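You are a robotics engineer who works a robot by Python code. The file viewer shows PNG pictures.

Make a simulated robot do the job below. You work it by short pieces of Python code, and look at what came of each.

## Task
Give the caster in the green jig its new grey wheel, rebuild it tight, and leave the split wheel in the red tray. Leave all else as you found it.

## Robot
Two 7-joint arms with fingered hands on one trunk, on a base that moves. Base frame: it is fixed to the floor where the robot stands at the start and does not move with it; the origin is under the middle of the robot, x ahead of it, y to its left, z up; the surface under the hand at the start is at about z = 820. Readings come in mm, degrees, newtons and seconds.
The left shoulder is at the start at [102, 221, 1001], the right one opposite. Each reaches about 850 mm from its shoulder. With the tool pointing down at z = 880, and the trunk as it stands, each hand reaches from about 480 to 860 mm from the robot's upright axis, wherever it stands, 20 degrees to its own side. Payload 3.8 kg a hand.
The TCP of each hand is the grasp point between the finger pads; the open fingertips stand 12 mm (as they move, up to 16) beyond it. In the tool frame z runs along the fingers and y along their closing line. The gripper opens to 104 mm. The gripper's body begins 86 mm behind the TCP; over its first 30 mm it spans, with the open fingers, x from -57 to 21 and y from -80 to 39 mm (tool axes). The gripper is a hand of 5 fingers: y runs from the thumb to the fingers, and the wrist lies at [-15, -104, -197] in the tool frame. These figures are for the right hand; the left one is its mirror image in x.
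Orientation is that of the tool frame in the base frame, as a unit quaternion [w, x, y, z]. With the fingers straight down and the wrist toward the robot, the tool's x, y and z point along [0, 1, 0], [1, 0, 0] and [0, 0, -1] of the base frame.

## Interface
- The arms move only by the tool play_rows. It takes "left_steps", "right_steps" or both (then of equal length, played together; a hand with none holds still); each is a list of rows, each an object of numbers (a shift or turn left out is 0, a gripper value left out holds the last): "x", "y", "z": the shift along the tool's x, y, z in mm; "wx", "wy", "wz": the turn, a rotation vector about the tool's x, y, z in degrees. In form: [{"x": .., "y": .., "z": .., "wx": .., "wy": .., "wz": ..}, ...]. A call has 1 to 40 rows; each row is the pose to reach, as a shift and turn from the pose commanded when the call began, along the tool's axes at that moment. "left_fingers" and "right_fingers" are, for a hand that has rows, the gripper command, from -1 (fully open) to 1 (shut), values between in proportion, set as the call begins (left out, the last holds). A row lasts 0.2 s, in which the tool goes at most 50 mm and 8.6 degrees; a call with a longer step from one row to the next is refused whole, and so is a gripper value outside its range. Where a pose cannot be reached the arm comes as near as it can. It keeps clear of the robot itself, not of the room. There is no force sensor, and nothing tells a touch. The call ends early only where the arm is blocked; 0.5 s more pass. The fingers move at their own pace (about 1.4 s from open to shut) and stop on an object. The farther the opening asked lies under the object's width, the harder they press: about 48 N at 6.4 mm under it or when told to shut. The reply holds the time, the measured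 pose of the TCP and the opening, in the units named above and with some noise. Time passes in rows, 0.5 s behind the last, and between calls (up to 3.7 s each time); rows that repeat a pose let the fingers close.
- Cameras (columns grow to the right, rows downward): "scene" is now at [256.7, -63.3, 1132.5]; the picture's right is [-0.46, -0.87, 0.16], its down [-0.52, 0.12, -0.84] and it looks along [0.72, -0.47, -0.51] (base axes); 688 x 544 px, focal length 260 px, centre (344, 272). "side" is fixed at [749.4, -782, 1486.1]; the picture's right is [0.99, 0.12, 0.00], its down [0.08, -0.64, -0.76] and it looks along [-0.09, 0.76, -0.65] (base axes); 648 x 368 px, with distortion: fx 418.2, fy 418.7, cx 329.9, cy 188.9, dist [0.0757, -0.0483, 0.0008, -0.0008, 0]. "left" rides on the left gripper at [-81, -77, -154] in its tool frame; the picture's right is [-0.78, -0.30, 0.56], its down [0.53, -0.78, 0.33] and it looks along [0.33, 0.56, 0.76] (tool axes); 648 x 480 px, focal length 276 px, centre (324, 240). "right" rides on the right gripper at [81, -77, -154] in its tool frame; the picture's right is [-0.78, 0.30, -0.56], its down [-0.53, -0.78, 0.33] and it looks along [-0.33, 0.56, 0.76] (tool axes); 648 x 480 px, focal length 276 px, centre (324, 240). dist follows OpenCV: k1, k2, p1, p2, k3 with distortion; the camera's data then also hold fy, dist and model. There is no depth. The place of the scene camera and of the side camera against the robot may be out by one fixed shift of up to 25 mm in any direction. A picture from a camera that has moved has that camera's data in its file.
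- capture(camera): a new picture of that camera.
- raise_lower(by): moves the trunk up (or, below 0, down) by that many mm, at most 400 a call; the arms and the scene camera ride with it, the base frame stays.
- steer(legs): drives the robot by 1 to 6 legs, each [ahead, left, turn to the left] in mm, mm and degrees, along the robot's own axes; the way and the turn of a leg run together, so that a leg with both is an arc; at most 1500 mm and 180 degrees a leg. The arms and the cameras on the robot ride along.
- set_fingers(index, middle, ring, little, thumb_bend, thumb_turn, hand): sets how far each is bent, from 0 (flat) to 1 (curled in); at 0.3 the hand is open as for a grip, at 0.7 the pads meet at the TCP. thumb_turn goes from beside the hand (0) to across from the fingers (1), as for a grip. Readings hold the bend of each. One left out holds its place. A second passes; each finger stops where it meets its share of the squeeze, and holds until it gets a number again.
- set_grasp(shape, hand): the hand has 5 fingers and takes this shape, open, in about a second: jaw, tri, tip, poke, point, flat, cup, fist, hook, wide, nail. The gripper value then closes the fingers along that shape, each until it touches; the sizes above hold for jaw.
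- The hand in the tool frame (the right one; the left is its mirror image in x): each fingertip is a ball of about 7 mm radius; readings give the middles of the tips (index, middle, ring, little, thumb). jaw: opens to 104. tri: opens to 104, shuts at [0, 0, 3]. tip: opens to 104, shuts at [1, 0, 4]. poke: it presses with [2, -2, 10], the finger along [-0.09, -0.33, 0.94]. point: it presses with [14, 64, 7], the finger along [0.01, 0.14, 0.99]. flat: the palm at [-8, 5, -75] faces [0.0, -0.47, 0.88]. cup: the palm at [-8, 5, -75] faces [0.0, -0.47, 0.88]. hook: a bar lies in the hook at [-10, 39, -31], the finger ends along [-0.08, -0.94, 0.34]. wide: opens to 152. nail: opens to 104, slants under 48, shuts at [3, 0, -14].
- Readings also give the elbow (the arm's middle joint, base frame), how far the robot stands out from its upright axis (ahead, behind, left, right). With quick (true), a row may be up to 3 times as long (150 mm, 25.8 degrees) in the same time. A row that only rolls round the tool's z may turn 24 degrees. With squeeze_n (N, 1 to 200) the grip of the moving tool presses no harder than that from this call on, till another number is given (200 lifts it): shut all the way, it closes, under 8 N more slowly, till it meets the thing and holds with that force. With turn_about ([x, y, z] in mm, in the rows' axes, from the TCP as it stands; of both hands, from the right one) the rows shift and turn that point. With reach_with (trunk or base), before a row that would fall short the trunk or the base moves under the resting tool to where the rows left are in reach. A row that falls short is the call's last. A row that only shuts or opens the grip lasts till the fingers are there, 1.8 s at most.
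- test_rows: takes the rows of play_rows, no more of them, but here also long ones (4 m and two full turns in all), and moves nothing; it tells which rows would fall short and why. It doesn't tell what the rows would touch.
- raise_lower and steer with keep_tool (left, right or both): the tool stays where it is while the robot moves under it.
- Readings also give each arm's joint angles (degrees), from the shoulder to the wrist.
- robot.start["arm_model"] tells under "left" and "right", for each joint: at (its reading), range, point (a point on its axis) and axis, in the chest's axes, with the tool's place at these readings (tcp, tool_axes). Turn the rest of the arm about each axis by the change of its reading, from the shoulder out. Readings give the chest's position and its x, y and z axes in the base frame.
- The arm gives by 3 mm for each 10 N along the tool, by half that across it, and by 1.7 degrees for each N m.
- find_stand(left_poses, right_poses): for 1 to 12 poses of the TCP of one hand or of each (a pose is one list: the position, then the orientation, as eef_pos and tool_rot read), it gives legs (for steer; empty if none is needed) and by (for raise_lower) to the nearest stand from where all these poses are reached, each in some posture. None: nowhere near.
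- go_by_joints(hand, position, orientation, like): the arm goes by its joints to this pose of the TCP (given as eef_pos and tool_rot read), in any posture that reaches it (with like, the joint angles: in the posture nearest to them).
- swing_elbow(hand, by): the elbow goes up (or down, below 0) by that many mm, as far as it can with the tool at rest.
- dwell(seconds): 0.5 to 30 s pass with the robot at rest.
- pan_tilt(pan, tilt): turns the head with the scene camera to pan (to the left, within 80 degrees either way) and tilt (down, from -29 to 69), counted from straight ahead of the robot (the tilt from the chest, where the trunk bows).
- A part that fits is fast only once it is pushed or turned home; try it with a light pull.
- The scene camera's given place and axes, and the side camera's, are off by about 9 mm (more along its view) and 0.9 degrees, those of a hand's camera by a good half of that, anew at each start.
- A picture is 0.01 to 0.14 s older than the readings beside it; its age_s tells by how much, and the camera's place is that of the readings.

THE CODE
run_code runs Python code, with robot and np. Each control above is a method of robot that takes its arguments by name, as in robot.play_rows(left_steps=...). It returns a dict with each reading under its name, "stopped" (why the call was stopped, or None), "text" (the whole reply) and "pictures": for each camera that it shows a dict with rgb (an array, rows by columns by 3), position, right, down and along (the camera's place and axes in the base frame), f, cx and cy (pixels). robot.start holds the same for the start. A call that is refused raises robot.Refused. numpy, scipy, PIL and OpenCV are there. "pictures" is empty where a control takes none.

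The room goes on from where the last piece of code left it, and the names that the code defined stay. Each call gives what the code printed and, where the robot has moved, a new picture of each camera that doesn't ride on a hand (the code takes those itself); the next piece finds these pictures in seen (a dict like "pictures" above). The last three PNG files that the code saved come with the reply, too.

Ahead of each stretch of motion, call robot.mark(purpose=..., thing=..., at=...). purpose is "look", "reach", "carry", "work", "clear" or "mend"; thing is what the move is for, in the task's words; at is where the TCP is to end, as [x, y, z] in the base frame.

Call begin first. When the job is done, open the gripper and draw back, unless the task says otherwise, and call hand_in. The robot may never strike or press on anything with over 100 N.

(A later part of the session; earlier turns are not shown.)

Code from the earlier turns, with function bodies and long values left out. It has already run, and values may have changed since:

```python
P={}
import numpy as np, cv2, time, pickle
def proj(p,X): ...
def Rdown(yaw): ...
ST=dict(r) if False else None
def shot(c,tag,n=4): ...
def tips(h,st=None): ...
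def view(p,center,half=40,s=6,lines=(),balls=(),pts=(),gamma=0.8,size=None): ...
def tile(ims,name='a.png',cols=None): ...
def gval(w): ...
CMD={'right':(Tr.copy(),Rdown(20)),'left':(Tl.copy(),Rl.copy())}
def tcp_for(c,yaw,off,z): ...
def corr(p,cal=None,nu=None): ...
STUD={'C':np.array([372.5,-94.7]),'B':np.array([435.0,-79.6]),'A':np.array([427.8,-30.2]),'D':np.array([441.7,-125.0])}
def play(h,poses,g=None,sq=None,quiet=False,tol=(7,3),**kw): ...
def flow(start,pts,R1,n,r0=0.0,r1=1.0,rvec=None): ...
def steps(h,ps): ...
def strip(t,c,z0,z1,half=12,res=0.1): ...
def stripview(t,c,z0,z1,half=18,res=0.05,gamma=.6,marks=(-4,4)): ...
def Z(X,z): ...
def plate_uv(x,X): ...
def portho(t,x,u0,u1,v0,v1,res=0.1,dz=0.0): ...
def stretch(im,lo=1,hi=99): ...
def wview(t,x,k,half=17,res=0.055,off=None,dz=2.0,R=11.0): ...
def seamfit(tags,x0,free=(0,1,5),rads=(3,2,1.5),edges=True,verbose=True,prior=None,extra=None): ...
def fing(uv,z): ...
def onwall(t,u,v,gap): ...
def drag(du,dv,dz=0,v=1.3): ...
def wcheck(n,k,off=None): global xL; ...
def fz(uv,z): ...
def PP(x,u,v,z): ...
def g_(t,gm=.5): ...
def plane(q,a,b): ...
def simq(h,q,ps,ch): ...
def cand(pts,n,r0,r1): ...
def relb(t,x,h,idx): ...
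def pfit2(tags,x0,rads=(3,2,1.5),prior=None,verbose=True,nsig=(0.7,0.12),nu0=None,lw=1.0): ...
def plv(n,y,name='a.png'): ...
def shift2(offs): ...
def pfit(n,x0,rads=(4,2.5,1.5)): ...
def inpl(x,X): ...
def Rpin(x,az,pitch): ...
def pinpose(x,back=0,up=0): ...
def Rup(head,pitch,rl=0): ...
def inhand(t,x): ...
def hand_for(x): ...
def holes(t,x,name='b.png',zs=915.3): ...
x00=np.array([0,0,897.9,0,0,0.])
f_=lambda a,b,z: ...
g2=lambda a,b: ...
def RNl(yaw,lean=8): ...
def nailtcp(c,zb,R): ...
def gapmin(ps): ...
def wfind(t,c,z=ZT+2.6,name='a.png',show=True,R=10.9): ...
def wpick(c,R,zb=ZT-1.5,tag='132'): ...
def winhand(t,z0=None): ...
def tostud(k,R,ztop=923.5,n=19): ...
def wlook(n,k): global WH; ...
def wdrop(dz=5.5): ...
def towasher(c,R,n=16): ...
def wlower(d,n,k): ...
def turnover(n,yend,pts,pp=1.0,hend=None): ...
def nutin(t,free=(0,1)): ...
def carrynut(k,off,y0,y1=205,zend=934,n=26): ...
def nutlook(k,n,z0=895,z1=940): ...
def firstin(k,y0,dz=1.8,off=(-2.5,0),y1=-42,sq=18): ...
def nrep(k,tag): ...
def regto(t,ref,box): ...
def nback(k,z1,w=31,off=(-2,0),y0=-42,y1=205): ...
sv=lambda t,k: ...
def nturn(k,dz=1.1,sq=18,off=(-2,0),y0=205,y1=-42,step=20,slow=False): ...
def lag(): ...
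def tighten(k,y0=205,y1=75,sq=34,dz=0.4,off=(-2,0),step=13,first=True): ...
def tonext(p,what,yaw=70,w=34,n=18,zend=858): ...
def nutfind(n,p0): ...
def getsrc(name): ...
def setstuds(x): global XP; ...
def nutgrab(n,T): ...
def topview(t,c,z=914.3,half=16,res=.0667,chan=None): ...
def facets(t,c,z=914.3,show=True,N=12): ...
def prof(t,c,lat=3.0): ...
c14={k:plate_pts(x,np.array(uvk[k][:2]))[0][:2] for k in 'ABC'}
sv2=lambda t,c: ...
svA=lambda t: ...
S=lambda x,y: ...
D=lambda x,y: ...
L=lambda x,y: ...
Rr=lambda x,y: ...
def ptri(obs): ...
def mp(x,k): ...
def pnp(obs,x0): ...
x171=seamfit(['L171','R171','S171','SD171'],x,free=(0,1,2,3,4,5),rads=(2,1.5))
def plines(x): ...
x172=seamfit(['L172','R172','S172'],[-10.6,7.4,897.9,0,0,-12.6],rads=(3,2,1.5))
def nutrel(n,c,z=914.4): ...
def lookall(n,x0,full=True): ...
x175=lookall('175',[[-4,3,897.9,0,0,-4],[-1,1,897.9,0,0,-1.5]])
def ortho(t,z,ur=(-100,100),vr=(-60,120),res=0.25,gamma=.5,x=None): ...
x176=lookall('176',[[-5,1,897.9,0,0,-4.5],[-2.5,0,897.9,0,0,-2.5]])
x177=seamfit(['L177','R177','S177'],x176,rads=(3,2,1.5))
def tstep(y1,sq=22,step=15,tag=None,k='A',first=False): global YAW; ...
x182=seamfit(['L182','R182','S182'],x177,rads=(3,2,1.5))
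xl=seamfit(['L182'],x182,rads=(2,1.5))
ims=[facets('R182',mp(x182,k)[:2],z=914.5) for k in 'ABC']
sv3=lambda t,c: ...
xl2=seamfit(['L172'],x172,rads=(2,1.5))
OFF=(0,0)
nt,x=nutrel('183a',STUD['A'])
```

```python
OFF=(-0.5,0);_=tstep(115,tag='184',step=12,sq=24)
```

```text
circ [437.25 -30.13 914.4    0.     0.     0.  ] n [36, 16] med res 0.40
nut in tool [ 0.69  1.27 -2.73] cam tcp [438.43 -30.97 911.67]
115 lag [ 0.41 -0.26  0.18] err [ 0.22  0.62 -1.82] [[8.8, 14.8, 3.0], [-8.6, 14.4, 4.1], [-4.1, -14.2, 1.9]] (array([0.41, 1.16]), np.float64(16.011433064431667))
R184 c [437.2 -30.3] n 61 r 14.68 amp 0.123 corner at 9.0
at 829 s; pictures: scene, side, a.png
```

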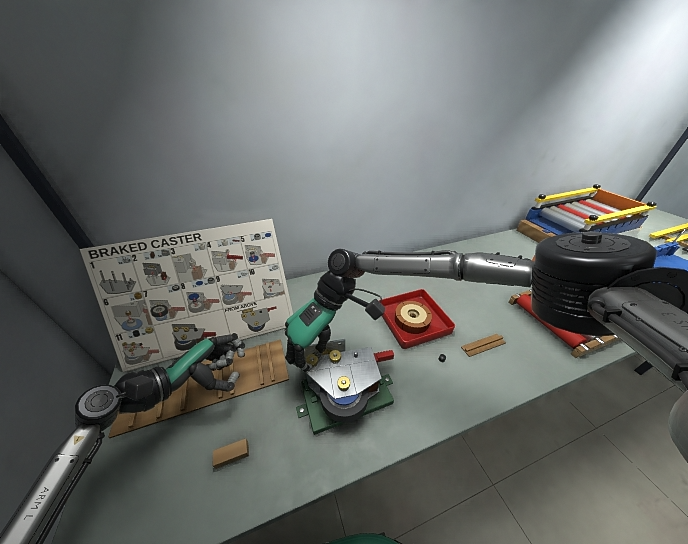

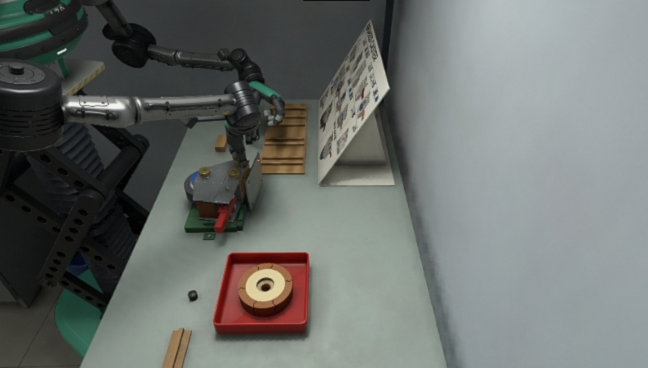

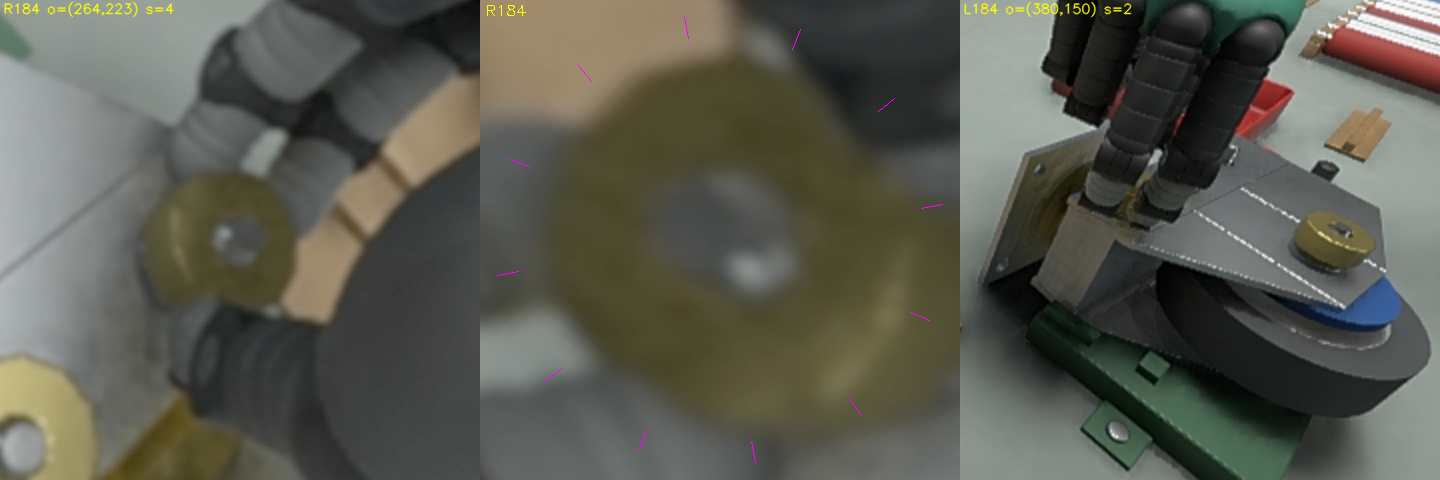

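```python
_=tstep(90,tag='185',step=9,sq=26)
```

```text
circ [437.84 -29.82 914.4    0.     0.     0.  ] n [39, 43] med res 0.48
nut in tool [ 3.12  0.62 -2.59] cam tcp [440.98 -30.41 911.83]
90 lag [ 0.23 -0.34  0.46] err [ 2.49  1.09 -0.06] [[6.8, 15.6, 3.1], [-9.8, 10.8, 2.4], [-4.1, -14.2, 1.9]] (array([2.2 , 0.39]), np.float64(15.891541258624908))
R185 c [437.9 -29.7] n 81 r 12.41 amp 0.051 corner at 16.2
at 830 s; pictures: scene, side, a.png
```

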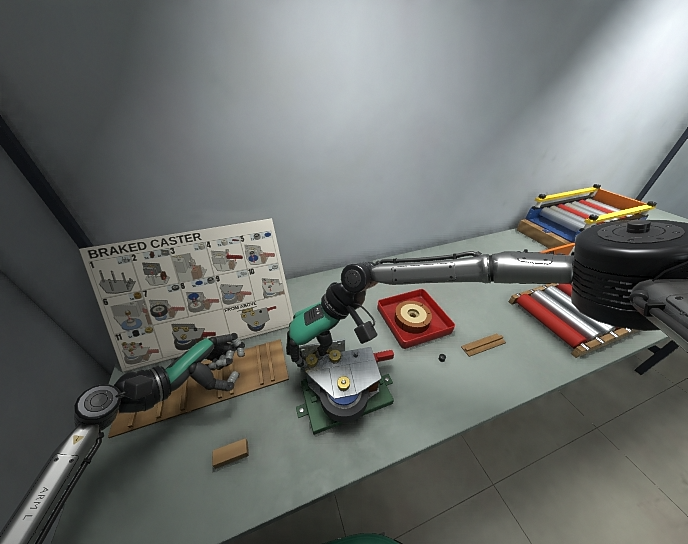

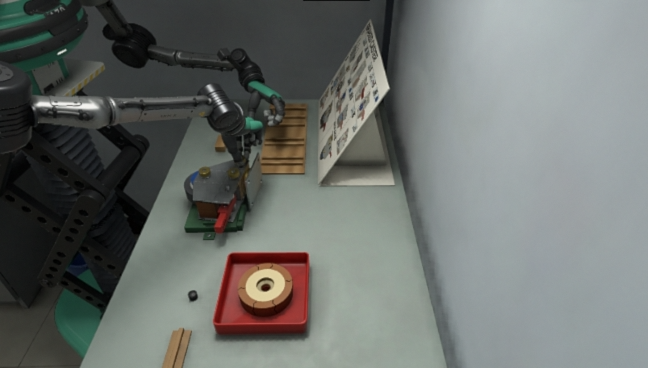

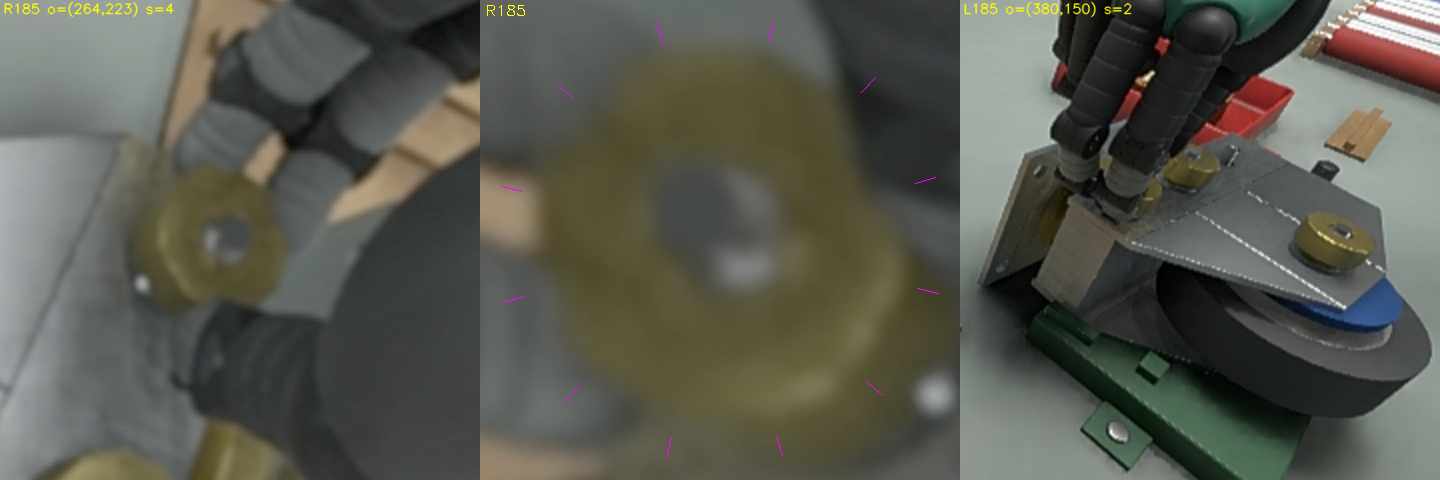

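```python
STUD['A']=np.array([436.9,-30.9]);_=tstep(70,tag='186',step=7,sq=26)
```

```text
circ [439.04 -41.37 914.4    0.     0.     0.  ] n [13, 5] med res 0.12
nut in tool [ -3.56 -10.1   -3.7 ] cam tcp [439.22 -30.62 910.81]
70 lag [ 0.64 -0.35 -0.39] err [ 2.13  0.37 -0.86] [[11.3, 15.2, 3.4], [-10.7, 3.4, 0.2], [-10.1, -4.3, -0.6]] (array([4.89, 0.74]), np.float64(15.815532231105271))
R186 c [438.3 -40.9] n 9 r 77419.95 amp 20.833 corner at 17.8
at 831 s; pictures: scene, side, a.png
```

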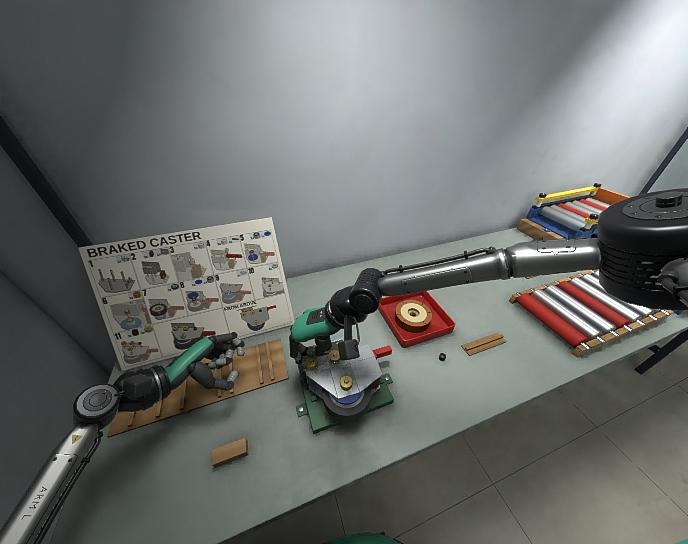

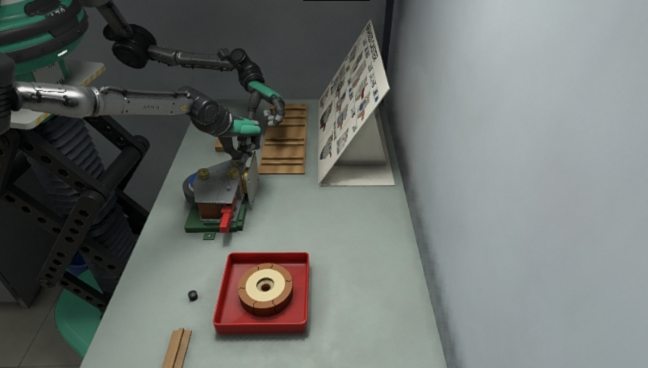

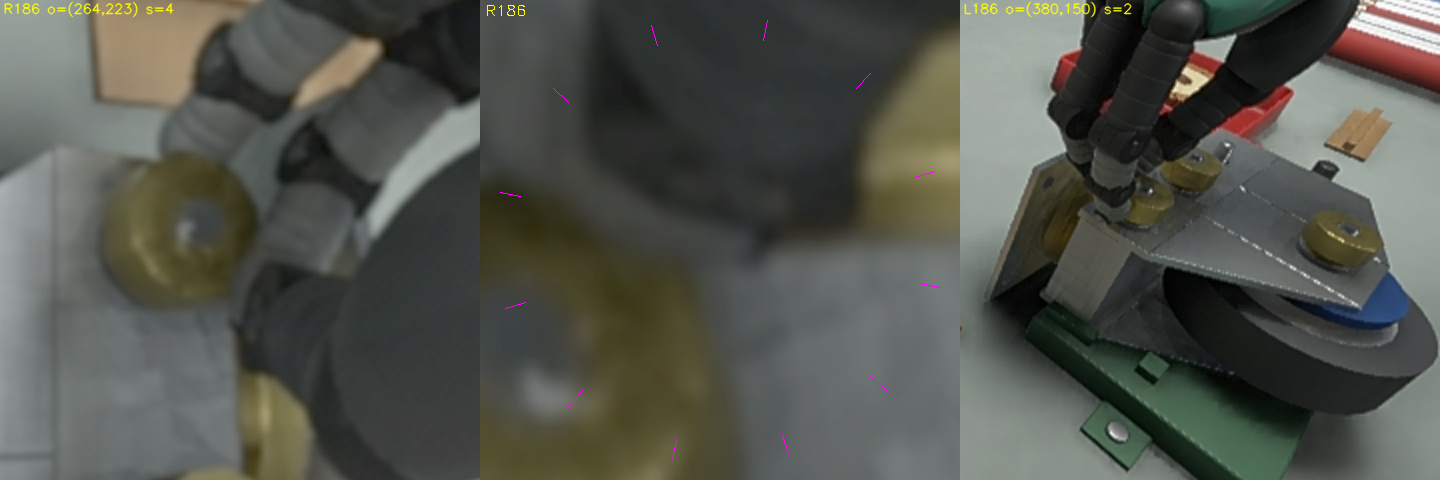

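```python
x186=lookall('186',[[0,0,897.9,0,0,0],[-1.5,0.5,897.9,0,0,-1.5]]);print(tips('right'),CMD['right'][0])
im=facets('R186',mp(x186,'A')[:2],z=914.5)
```

```text
plate ['L186', 'R186', 'S186'] [ -4.21   0.11 897.9    0.     0.    -3.72] n [19, 8, 33, 33, 24, 6, 1, 2, 38, 26, 2, 3, 19, 13, 33, 29, 25] med 0.32
{'A': [431.3, -29.8], 'B': [435.1, -79.1], 'C': [372.0, -90.5], 'D': [439.1, -125.2]}
plate ['L186', 'R186', 'S186'] [ -4.2    0.11 897.9    0.     0.    -3.72] n [19, 8, 33, 33, 24, 6, 1, 2, 38, 26, 2, 3, 19, 13, 33, 29, 25] med 0.32
{'A': [431.2, -29.8], 'B': [435.1, -79.1], 'C': [372.0, -90.5], 'D': [439.1, -125.2]}
plate ['L186', 'R186', 'S186', 'SD186'] [ -4.8   -0.15 898.44   0.09  -0.56  -3.96] n [19, 10, 32, 34, 25, 20, 7, 2, 38, 25, 1, 2, 19, 13, 31, 29, 25, 9, 7, 21, 14, 8, 27, 9] med 0.33
[[432.63 -11.88 909.07]
 [449.12 -30.64 912.16]
 [458.53 -44.3  977.97]
 [470.77 -48.07 983.01]
 [445.86 -37.66 912.86]] [436.43 -30.73 912.42]
R186 c [429.7 -27.9] n 46 r 9.80 amp 0.099 corner at 25.5
at 831 s; pictures: a.png, c.png
```

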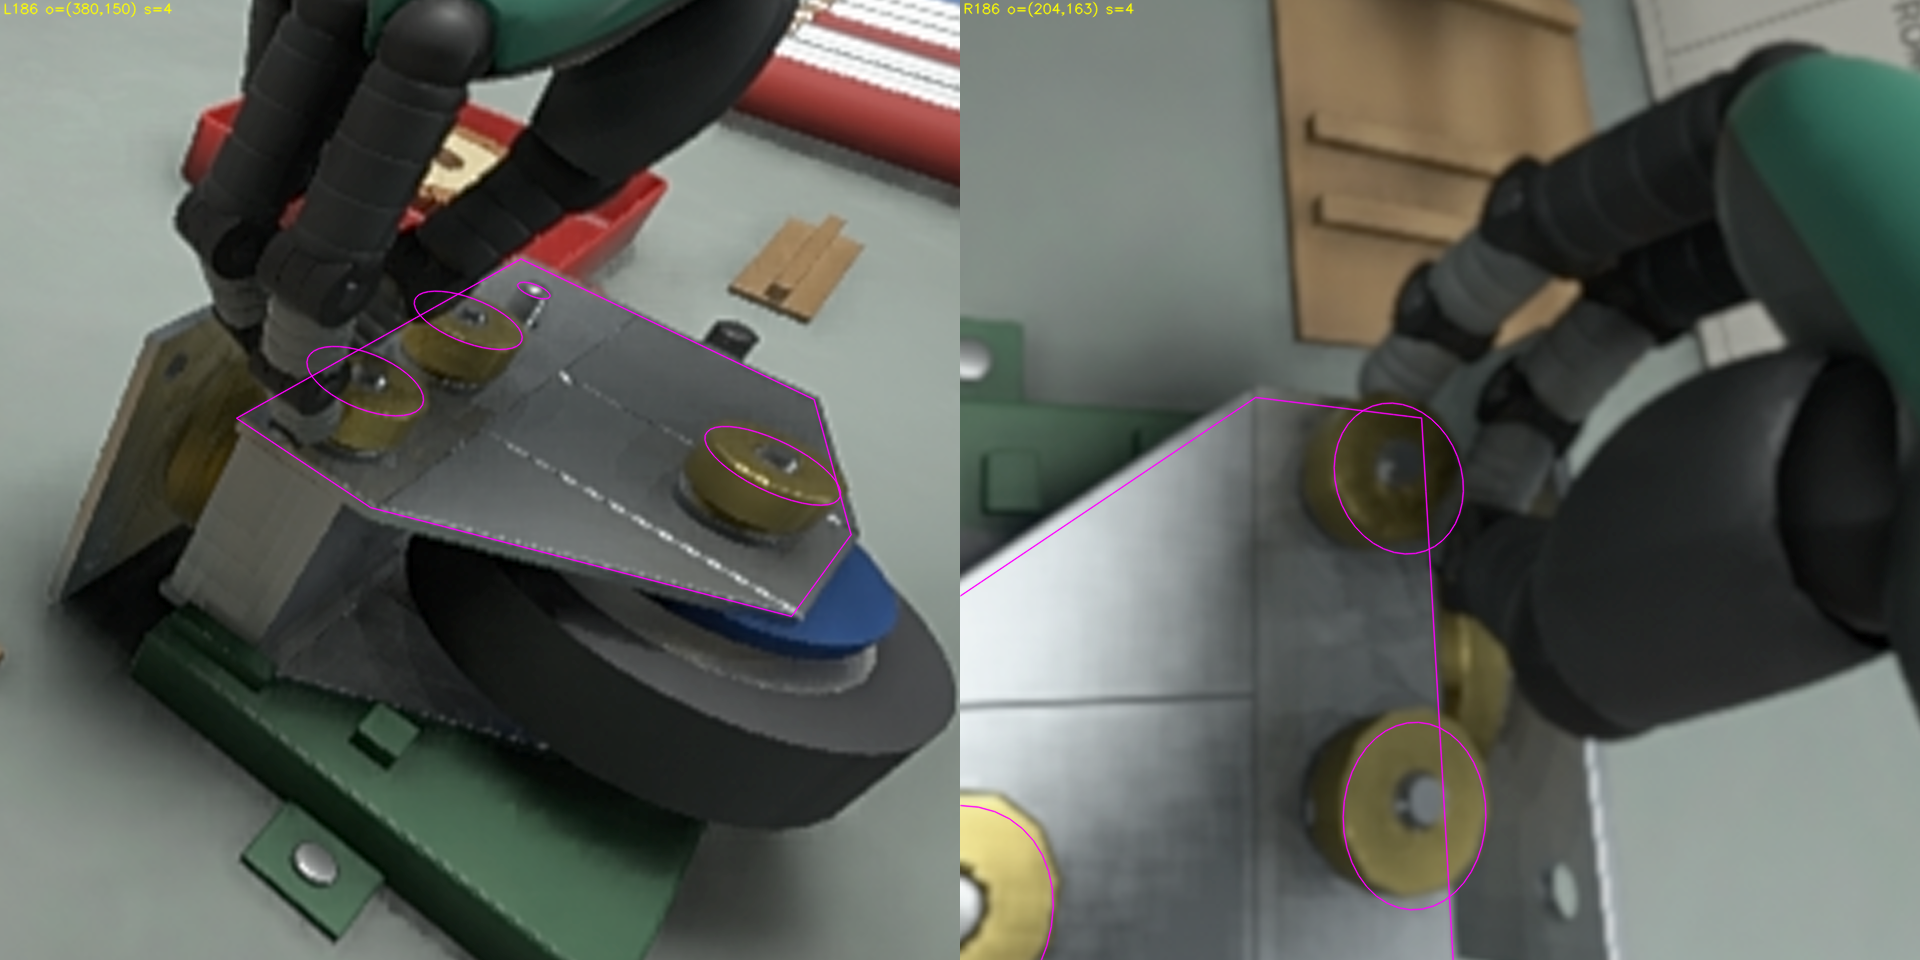

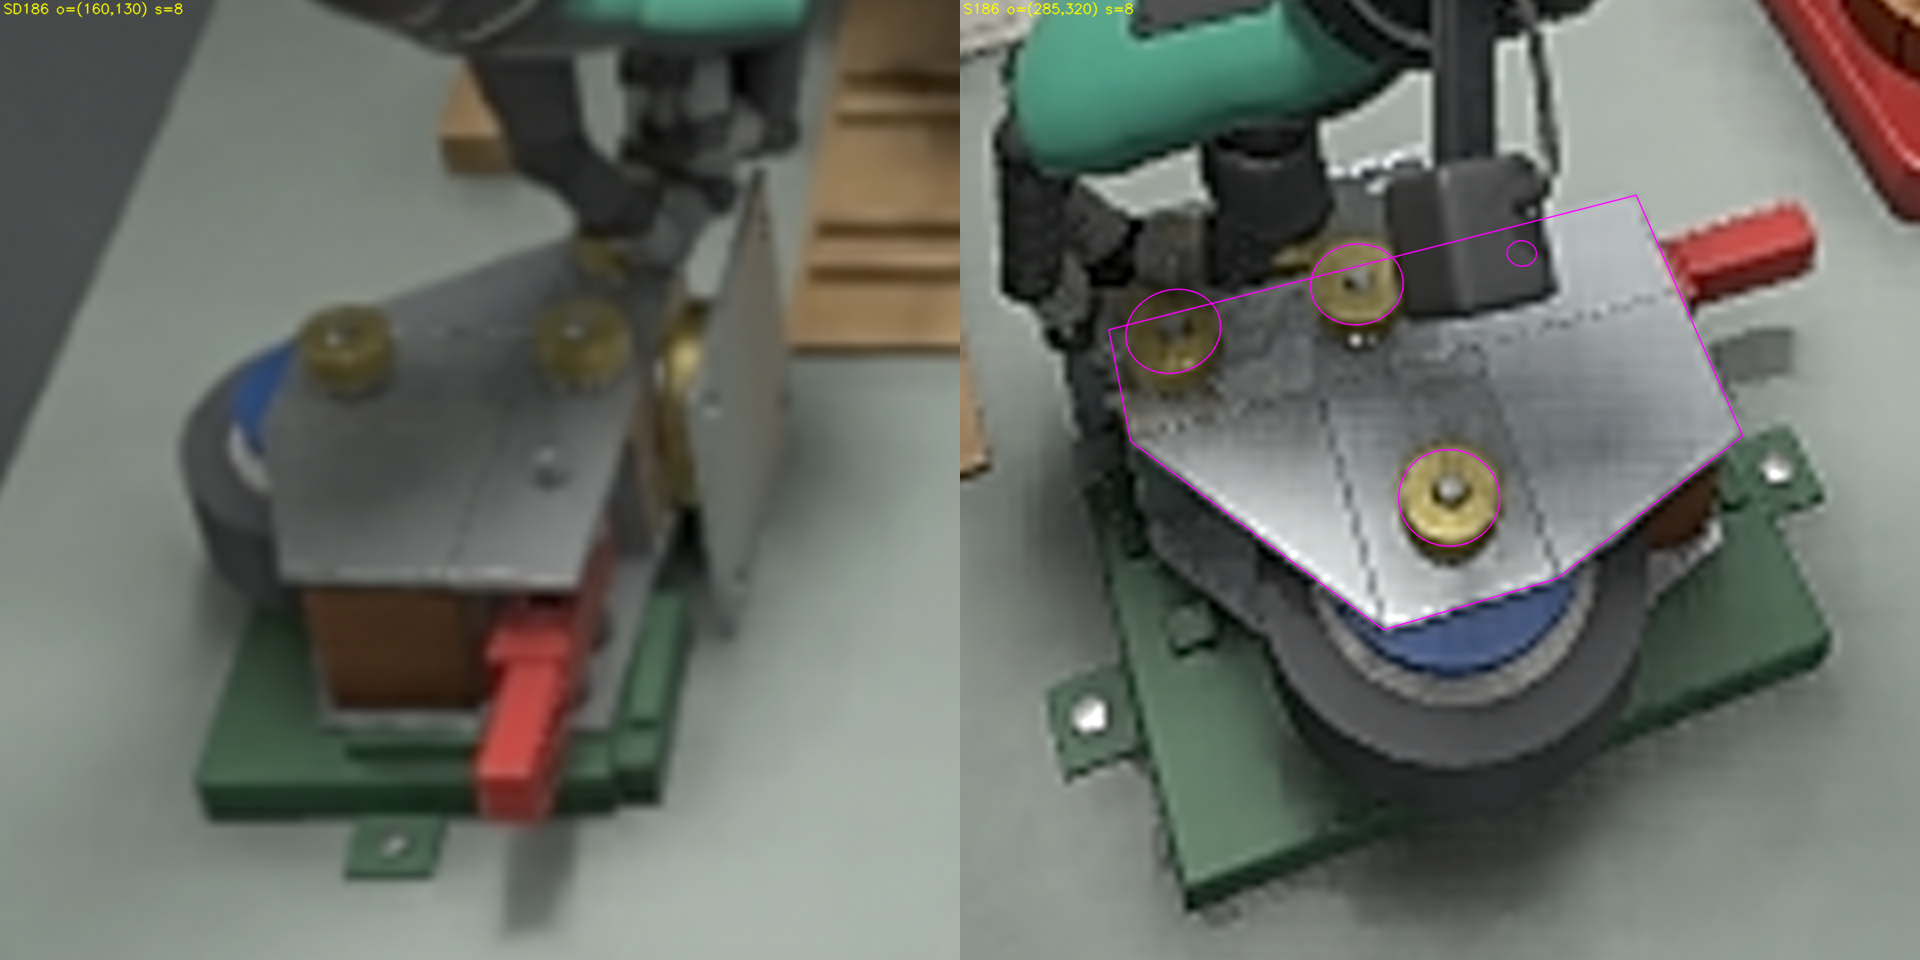

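```python
robot.mark(purpose='mend',thing='left nut slipped out of the grip: lift off it and open',at=[431.2,-29.8,930])
X,R=CMD['right']
pts=[(437.8,-30.7,912.8),(439.2,-30.6,914.5),(439.8,-30.5,919),(439.8,-30.5,926),(438.5,-30.4,931)]
play('right',[(np.array(p,float),R) for p in pts],sq=8)
ps=flow(CMD['right'],[[431.2,-30.8,930.]],None,14,rvec=np.radians([0,0,160-70.]));print(steps('right',ps))
play('right',ps,g=gval(31))
x187=lookall('187',[x186])
def relang(t,x0,ks='ABC'):
    x=seamfit([t],x0,rads=(2.5,1.5),verbose=False);print(t,'yaw %.2f'%x[5],end=' ');out=[]
    for k in ks:
        uv=np.ravel(proj(corr(P[t]),mp(x,k)[None]))
        if 15<uv[0]<633 and 15<uv[1]<465:
            try:print(k,end=':');out.append(facets(t,mp(x,k)[:2],z=914.4))
            except Exception as e:print(e)
    return out
ims=relang('R187',x187)
for t,x in(('R171',x171),('R172',x172),('R175',x175),('R176',x176),('R182',x182),('R186',x186)):relang(t,x,'BC')
for t in('R14','R13','apB','apA','R19'):relang(t,x00)
tile(ims,'b.png')
```

```text
right t 832.6 pos [435.7 -30.4 930.9] yaw 70.0 err [-2.8  0.  -0.1] [ 0.54 -0.21 -0.04] w 0.0 
(np.float64(1.0), np.float64(8.3))
right t 836.0 pos [430.7 -30.8 930.5] yaw 159.8 err [-0.5  0.   0.5] [ 0.35  0.1  -0.2 ] w 29.1 
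plate ['L187', 'R187', 'S187'] [ -4.81   0.11 897.9    0.     0.    -3.24] n [19, 13, 13, 21, 7, 1, 14, 19, 19, 44, 25, 18, 8, 27, 5, 19, 19, 40, 44, 25] med 0.43
{'A': [430.7, -28.7], 'B': [434.9, -78.0], 'C': [371.9, -89.9], 'D': [439.3, -124.1]}
plate ['L187', 'R187', 'S187', 'SD187'] [ -4.35   0.59 899.77  -0.64  -0.16  -3.41] n [17, 12, 14, 23, 13, 20, 13, 19, 19, 45, 20, 8, 27, 4, 19, 19, 43, 42, 24, 4, 31, 18, 10, 27, 8] med 0.25
R187 yaw -3.31 A:R187 c [430.8 -28.3] n 101 r 12.99 amp 0.157 corner at 22.7
B:R187 c [435.9 -78.8] n 180 r 11.97 amp 0.129 corner at 23.4
C:R187 c [372.4 -90.4] n 180 r 12.34 amp 0.157 corner at 13.3
R171 yaw -12.60 B:R171 c [442.4 -81.4] n 180 r 12.55 amp 0.153 corner at 13.2
C:R171 c [378.6 -82.9] n 180 r 12.10 amp 0.123 corner at 2.1
R172 yaw -12.96 B:R172 c [444.4 -81.6] n 180 r 12.00 amp 0.090 corner at 14.2
C:R172 c [379.8 -82.4] n 180 r 12.38 amp 0.184 corner at 2.7
R175 yaw -7.22 B:R175 c [439.6 -80.2] n 180 r 12.00 amp 0.131 corner at 17.7
C:R175 c [375.5 -86.9] n 180 r 12.07 amp 0.149 corner at 6.5
R176 yaw -7.98 B:R176 c [438.  -79.7] n 180 r 12.06 amp 0.107 corner at 17.4
C:R176 c [373.4 -85.7] n 180 r 12.32 amp 0.138 corner at 5.6
R182 yaw -8.48 B:R182 c [438.8 -80.1] n 180 r 12.05 amp 0.101 corner at 17.6
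C:R182 c [374.6 -86. ] n 179 r 12.17 amp 0.142 corner at 6.8
R186 yaw -3.77 B:R186 c [434.3 -77.1] n 180 r 12.46 amp 0.122 corner at 21.6
C:R186 c [371.7 -90.1] n 172 r 11.90 amp 0.081 corner at 13.2
R14 yaw -0.23 A:R14 c [428.4 -29. ] n 180 r 12.02 amp 0.127 corner at 9.4
B:R14 c [435.3 -78.2] n 180 r 12.02 amp 0.136 corner at 8.0
C:R14 c [373.4 -93.4] n 180 r 12.03 amp 0.138 corner at 7.5
R13 yaw 0.28 A:R13 c [427.4 -26.8] n 0 r 12.20 amp 0.000 corner at 0.0
B:R13 c [440.2 -76.7] n 11 r 3636.87 amp 0.913 corner at 7.0
apB yaw -0.78 A:apB c [427.4 -30.1] n 180 r 11.92 amp 0.134 corner at 7.9
B:apB c [434.6 -78.8] n 120 r 11.82 amp 0.080 corner at 9.9
C:apB c [371.9 -95.4] n 38 r 13.58 amp 0.038 corner at 5.9
apA yaw -1.25 A:apA c [428.6 -29.7] n 56 r 12.51 amp 0.069 corner at 0.3
B:apA c [435.9 -79.6] n 23 r 11.74 amp 0.332 corner at 28.9
C:apA c [372.8 -94.7] n 23 r 174.11 amp 0.079 corner at 3.9
R19 yaw -0.25 A:R19 c [427.8 -29.4] n 180 r 11.94 amp 0.118 corner at 8.1
B:R19 c [434.2 -78.7] n 180 r 11.93 amp 0.134 corner at 7.1
C:R19 c [373.1 -94.3] n 106 r 12.28 amp 0.116 corner at 13.8
at 836 s; pictures: scene, side, a.png, c.png, b.png
```

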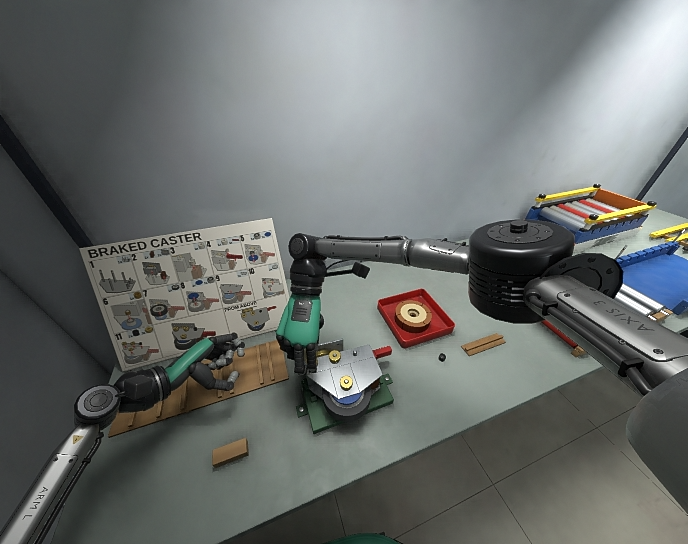

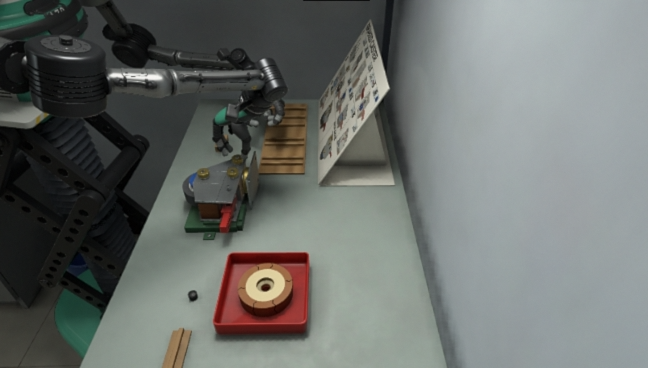

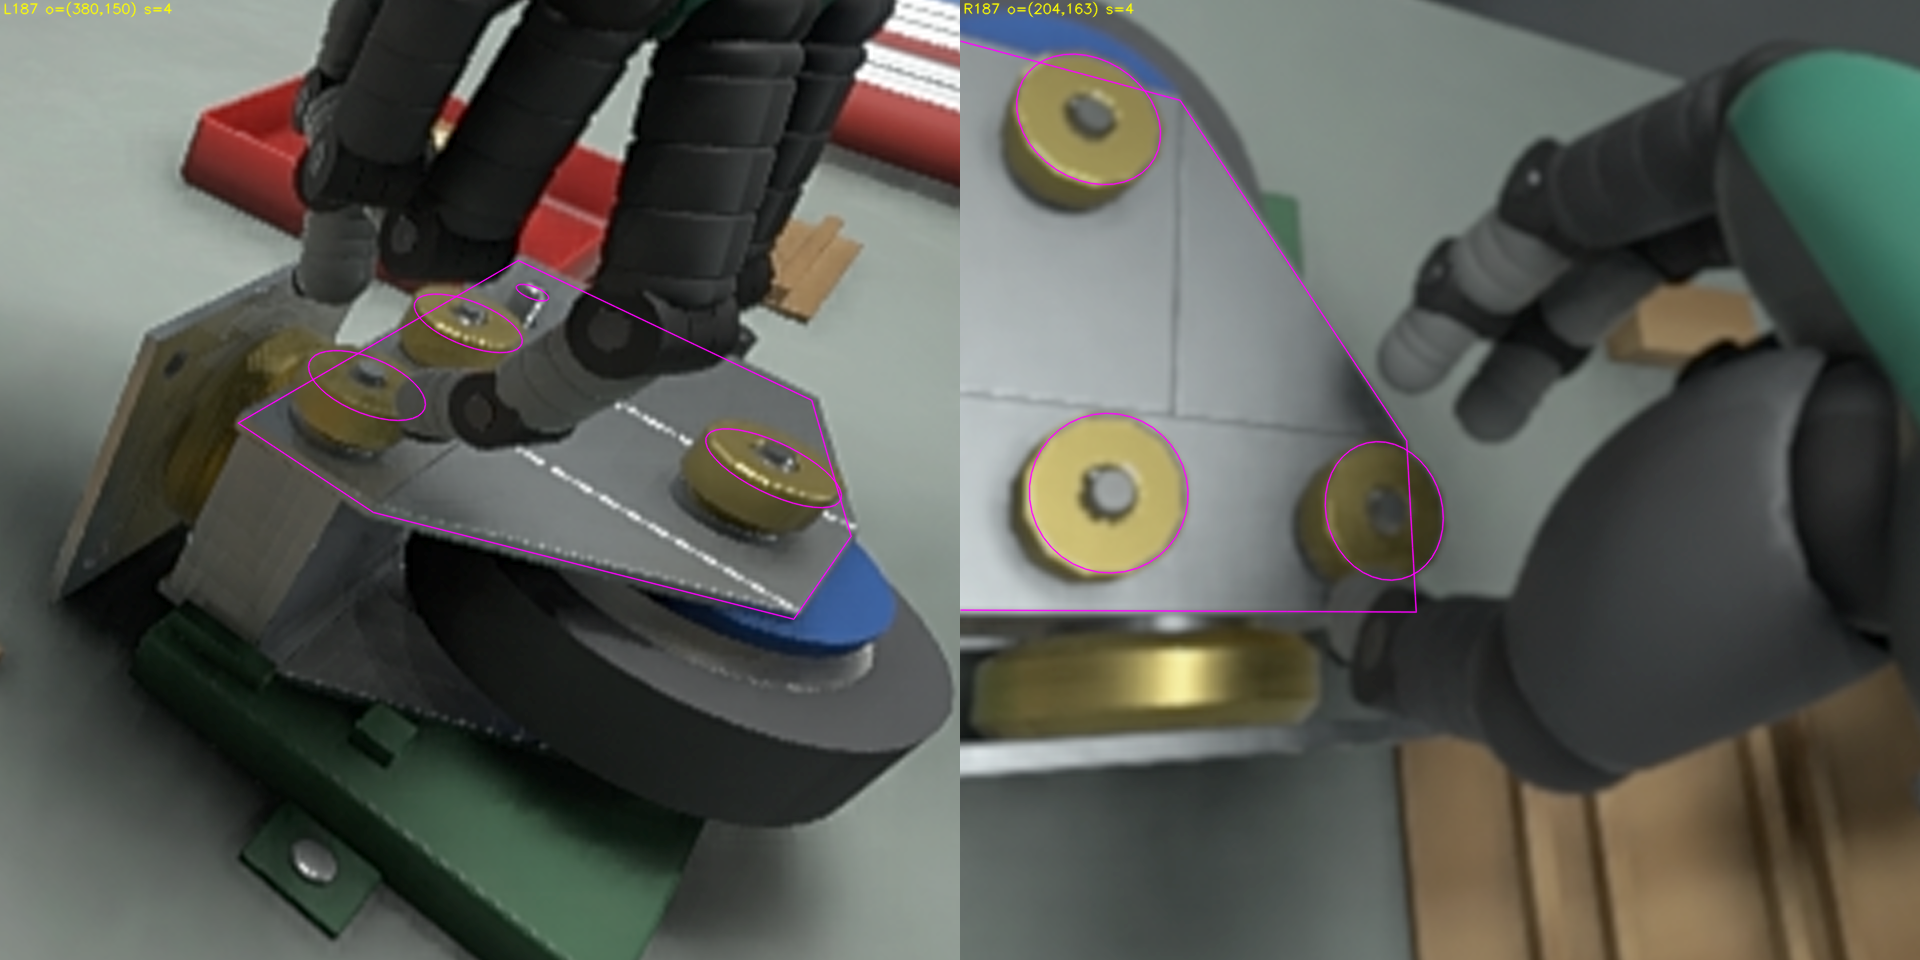

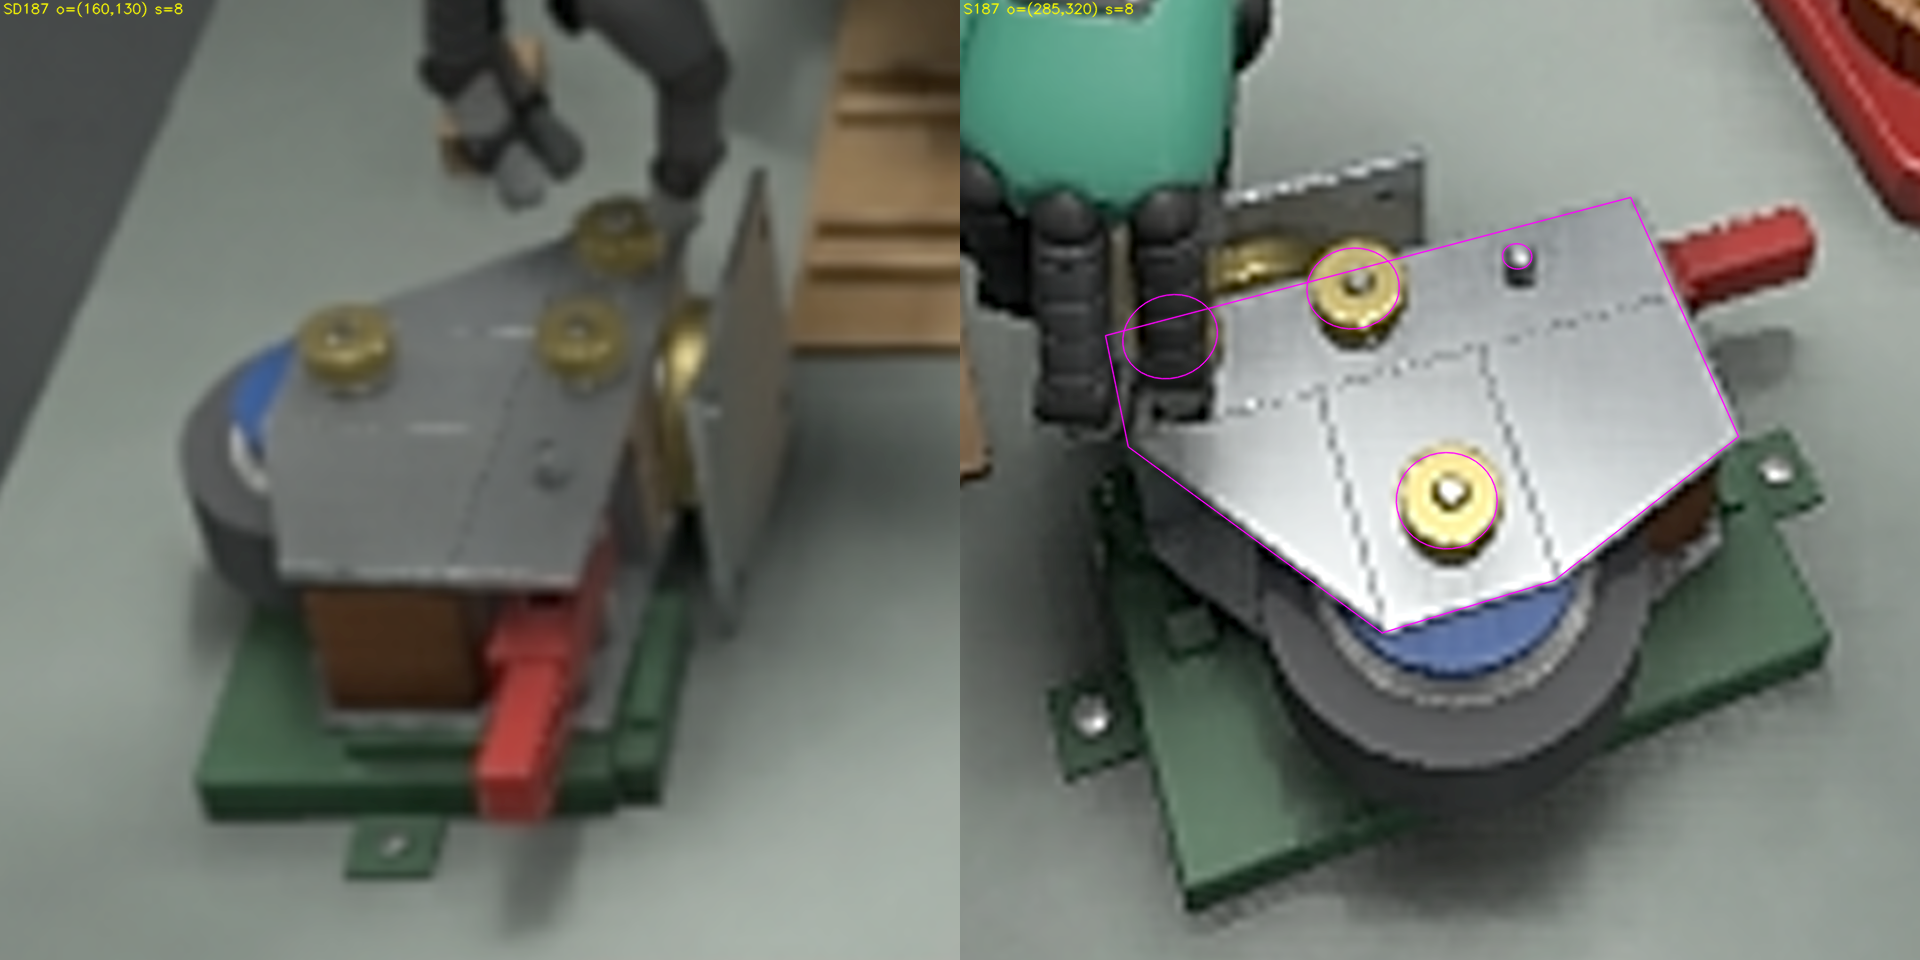

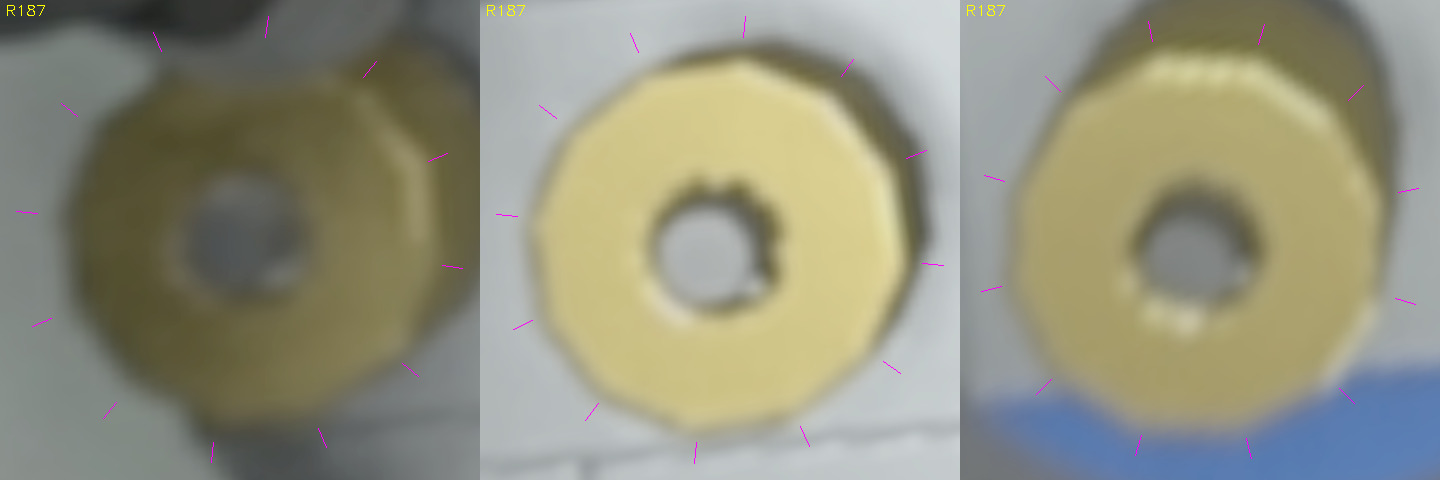

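```python
setstuds(x187);STUD['A']=np.array([430.9,-29.4])
robot.mark(purpose='work',thing='brass nut on the left stud: last tightening turn',at=[430.9,-29.4,912.8])
play('right',flow(CMD['right'],[[431.2,-29.8,922],[431.2,-29.8,912.9]],None,6))
nt,x=nutrel('188',STUD['A']);_=facets('R188',x[:2],z=914.4)
tile([view(P['R188'],(324,283),60,4,gamma=.6),_],'a.png')
```

```text
{'C': array([371.9, -89.9]), 'B': array([434.9, -78. ]), 'A': array([430.7, -28.7]), 'D': array([ 439.3, -124.1])}
right t 837.4 pos [429.7 -29.5 913. ] yaw 159.8 err [-1.5  0.3  0.1] [ 0.35  0.1  -0.2 ] w 29.1 
circ [431.09 -30.5  914.4    0.     0.     0.  ] n [20, 32] med res 0.35
nut in tool [ 1.11 -0.96 -2.22] cam tcp [430.57 -29.12 912.19]
R188 c [430.8 -29.9] n 95 r 13.39 amp 0.171 corner at 26.3
at 837 s; pictures: scene, side, a.png
```

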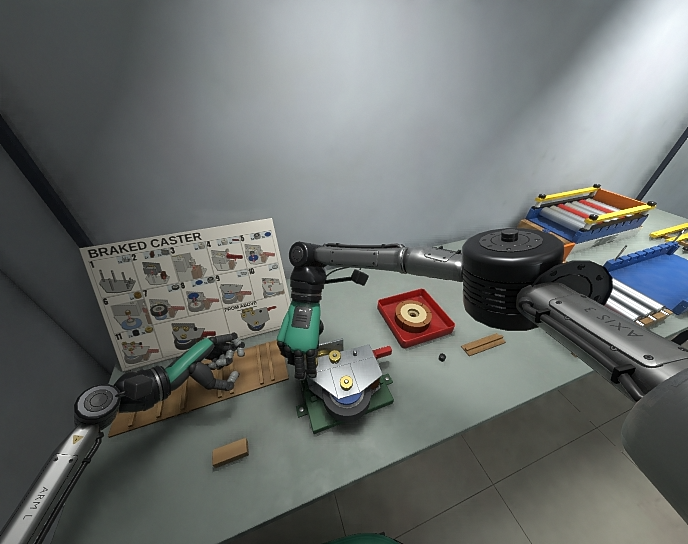

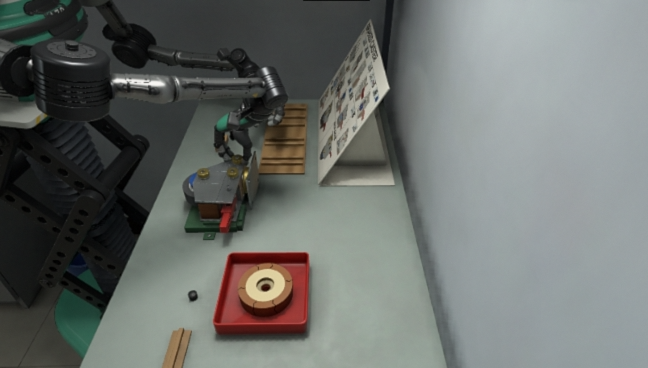

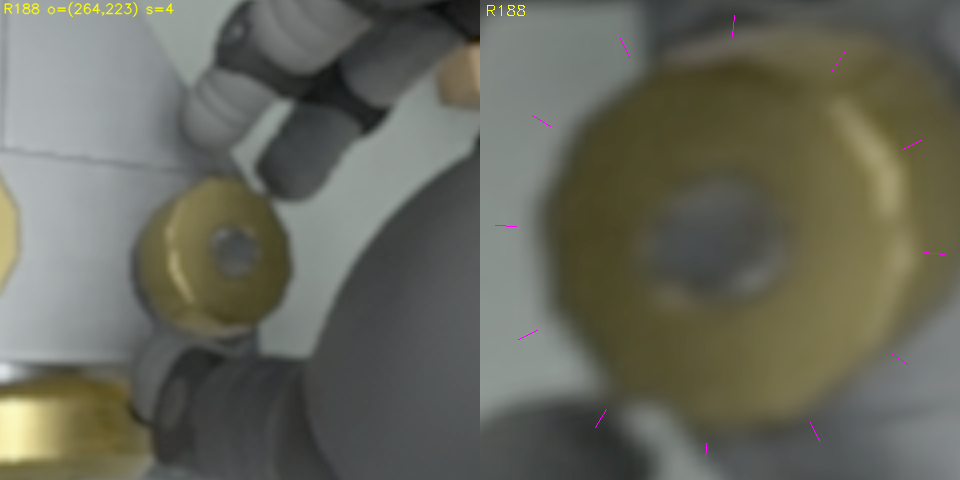

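```python
STUD['A']=np.array([431.3,-31.2]);OFF=(0,0);YAW=160
play('right',[(tcp_for(STUD['A'],160,OFF,912.9),Rdown(160))]*3,g=1,sq=22,quiet=True)
nt,x=nutrel('189a',STUD['A']);print(np.array(ST['right_fingertips'])[[0,1,4]].tolist(),lag());im0=facets('R189a',x[:2],z=914.4)
f,e,im=tstep(135,tag='189',step=7,sq=22)
tile([im0,im,view(P['R189a'],(324,283),40,6,gamma=.6),view(P['R189'],(324,283),40,6,gamma=.6)],'a.png')
```

```text
circ [432.85 -31.63 914.4    0.     0.     0.  ] n [27, 49] med res 0.53
nut in tool [ 0.62 -3.42 -3.44] cam tcp [429.85 -29.85 910.97]
[[9.3, 12.1, 3.4], [-9.4, 12.5, 4.1], [0.6, -19.9, 3.4]] [ 0.41  0.01 -0.36]
R189a c [432.8 -31.5] n 108 r 12.55 amp 0.066 corner at 17.9
circ [431.27 -28.43 914.4    0.     0.     0.  ] n [62, 5] med res 0.43
nut in tool [-6.07  1.94 -2.27] cam tcp [428.39 -34.11 912.12]
135 lag [0.23 0.34 0.28] err [-4.01 -3.11 -1.42] [[8.8, 8.1, 4.3], [-11.2, 15.9, 3.7], [-4.1, -16.1, 2.2]] (array([-5.76,  0.32]), np.float64(16.50364215806431))
R189 c [430.5 -27.9] n 47 r 15.57 amp 0.039 corner at 9.9
at 840 s; pictures: scene, side, a.png
```

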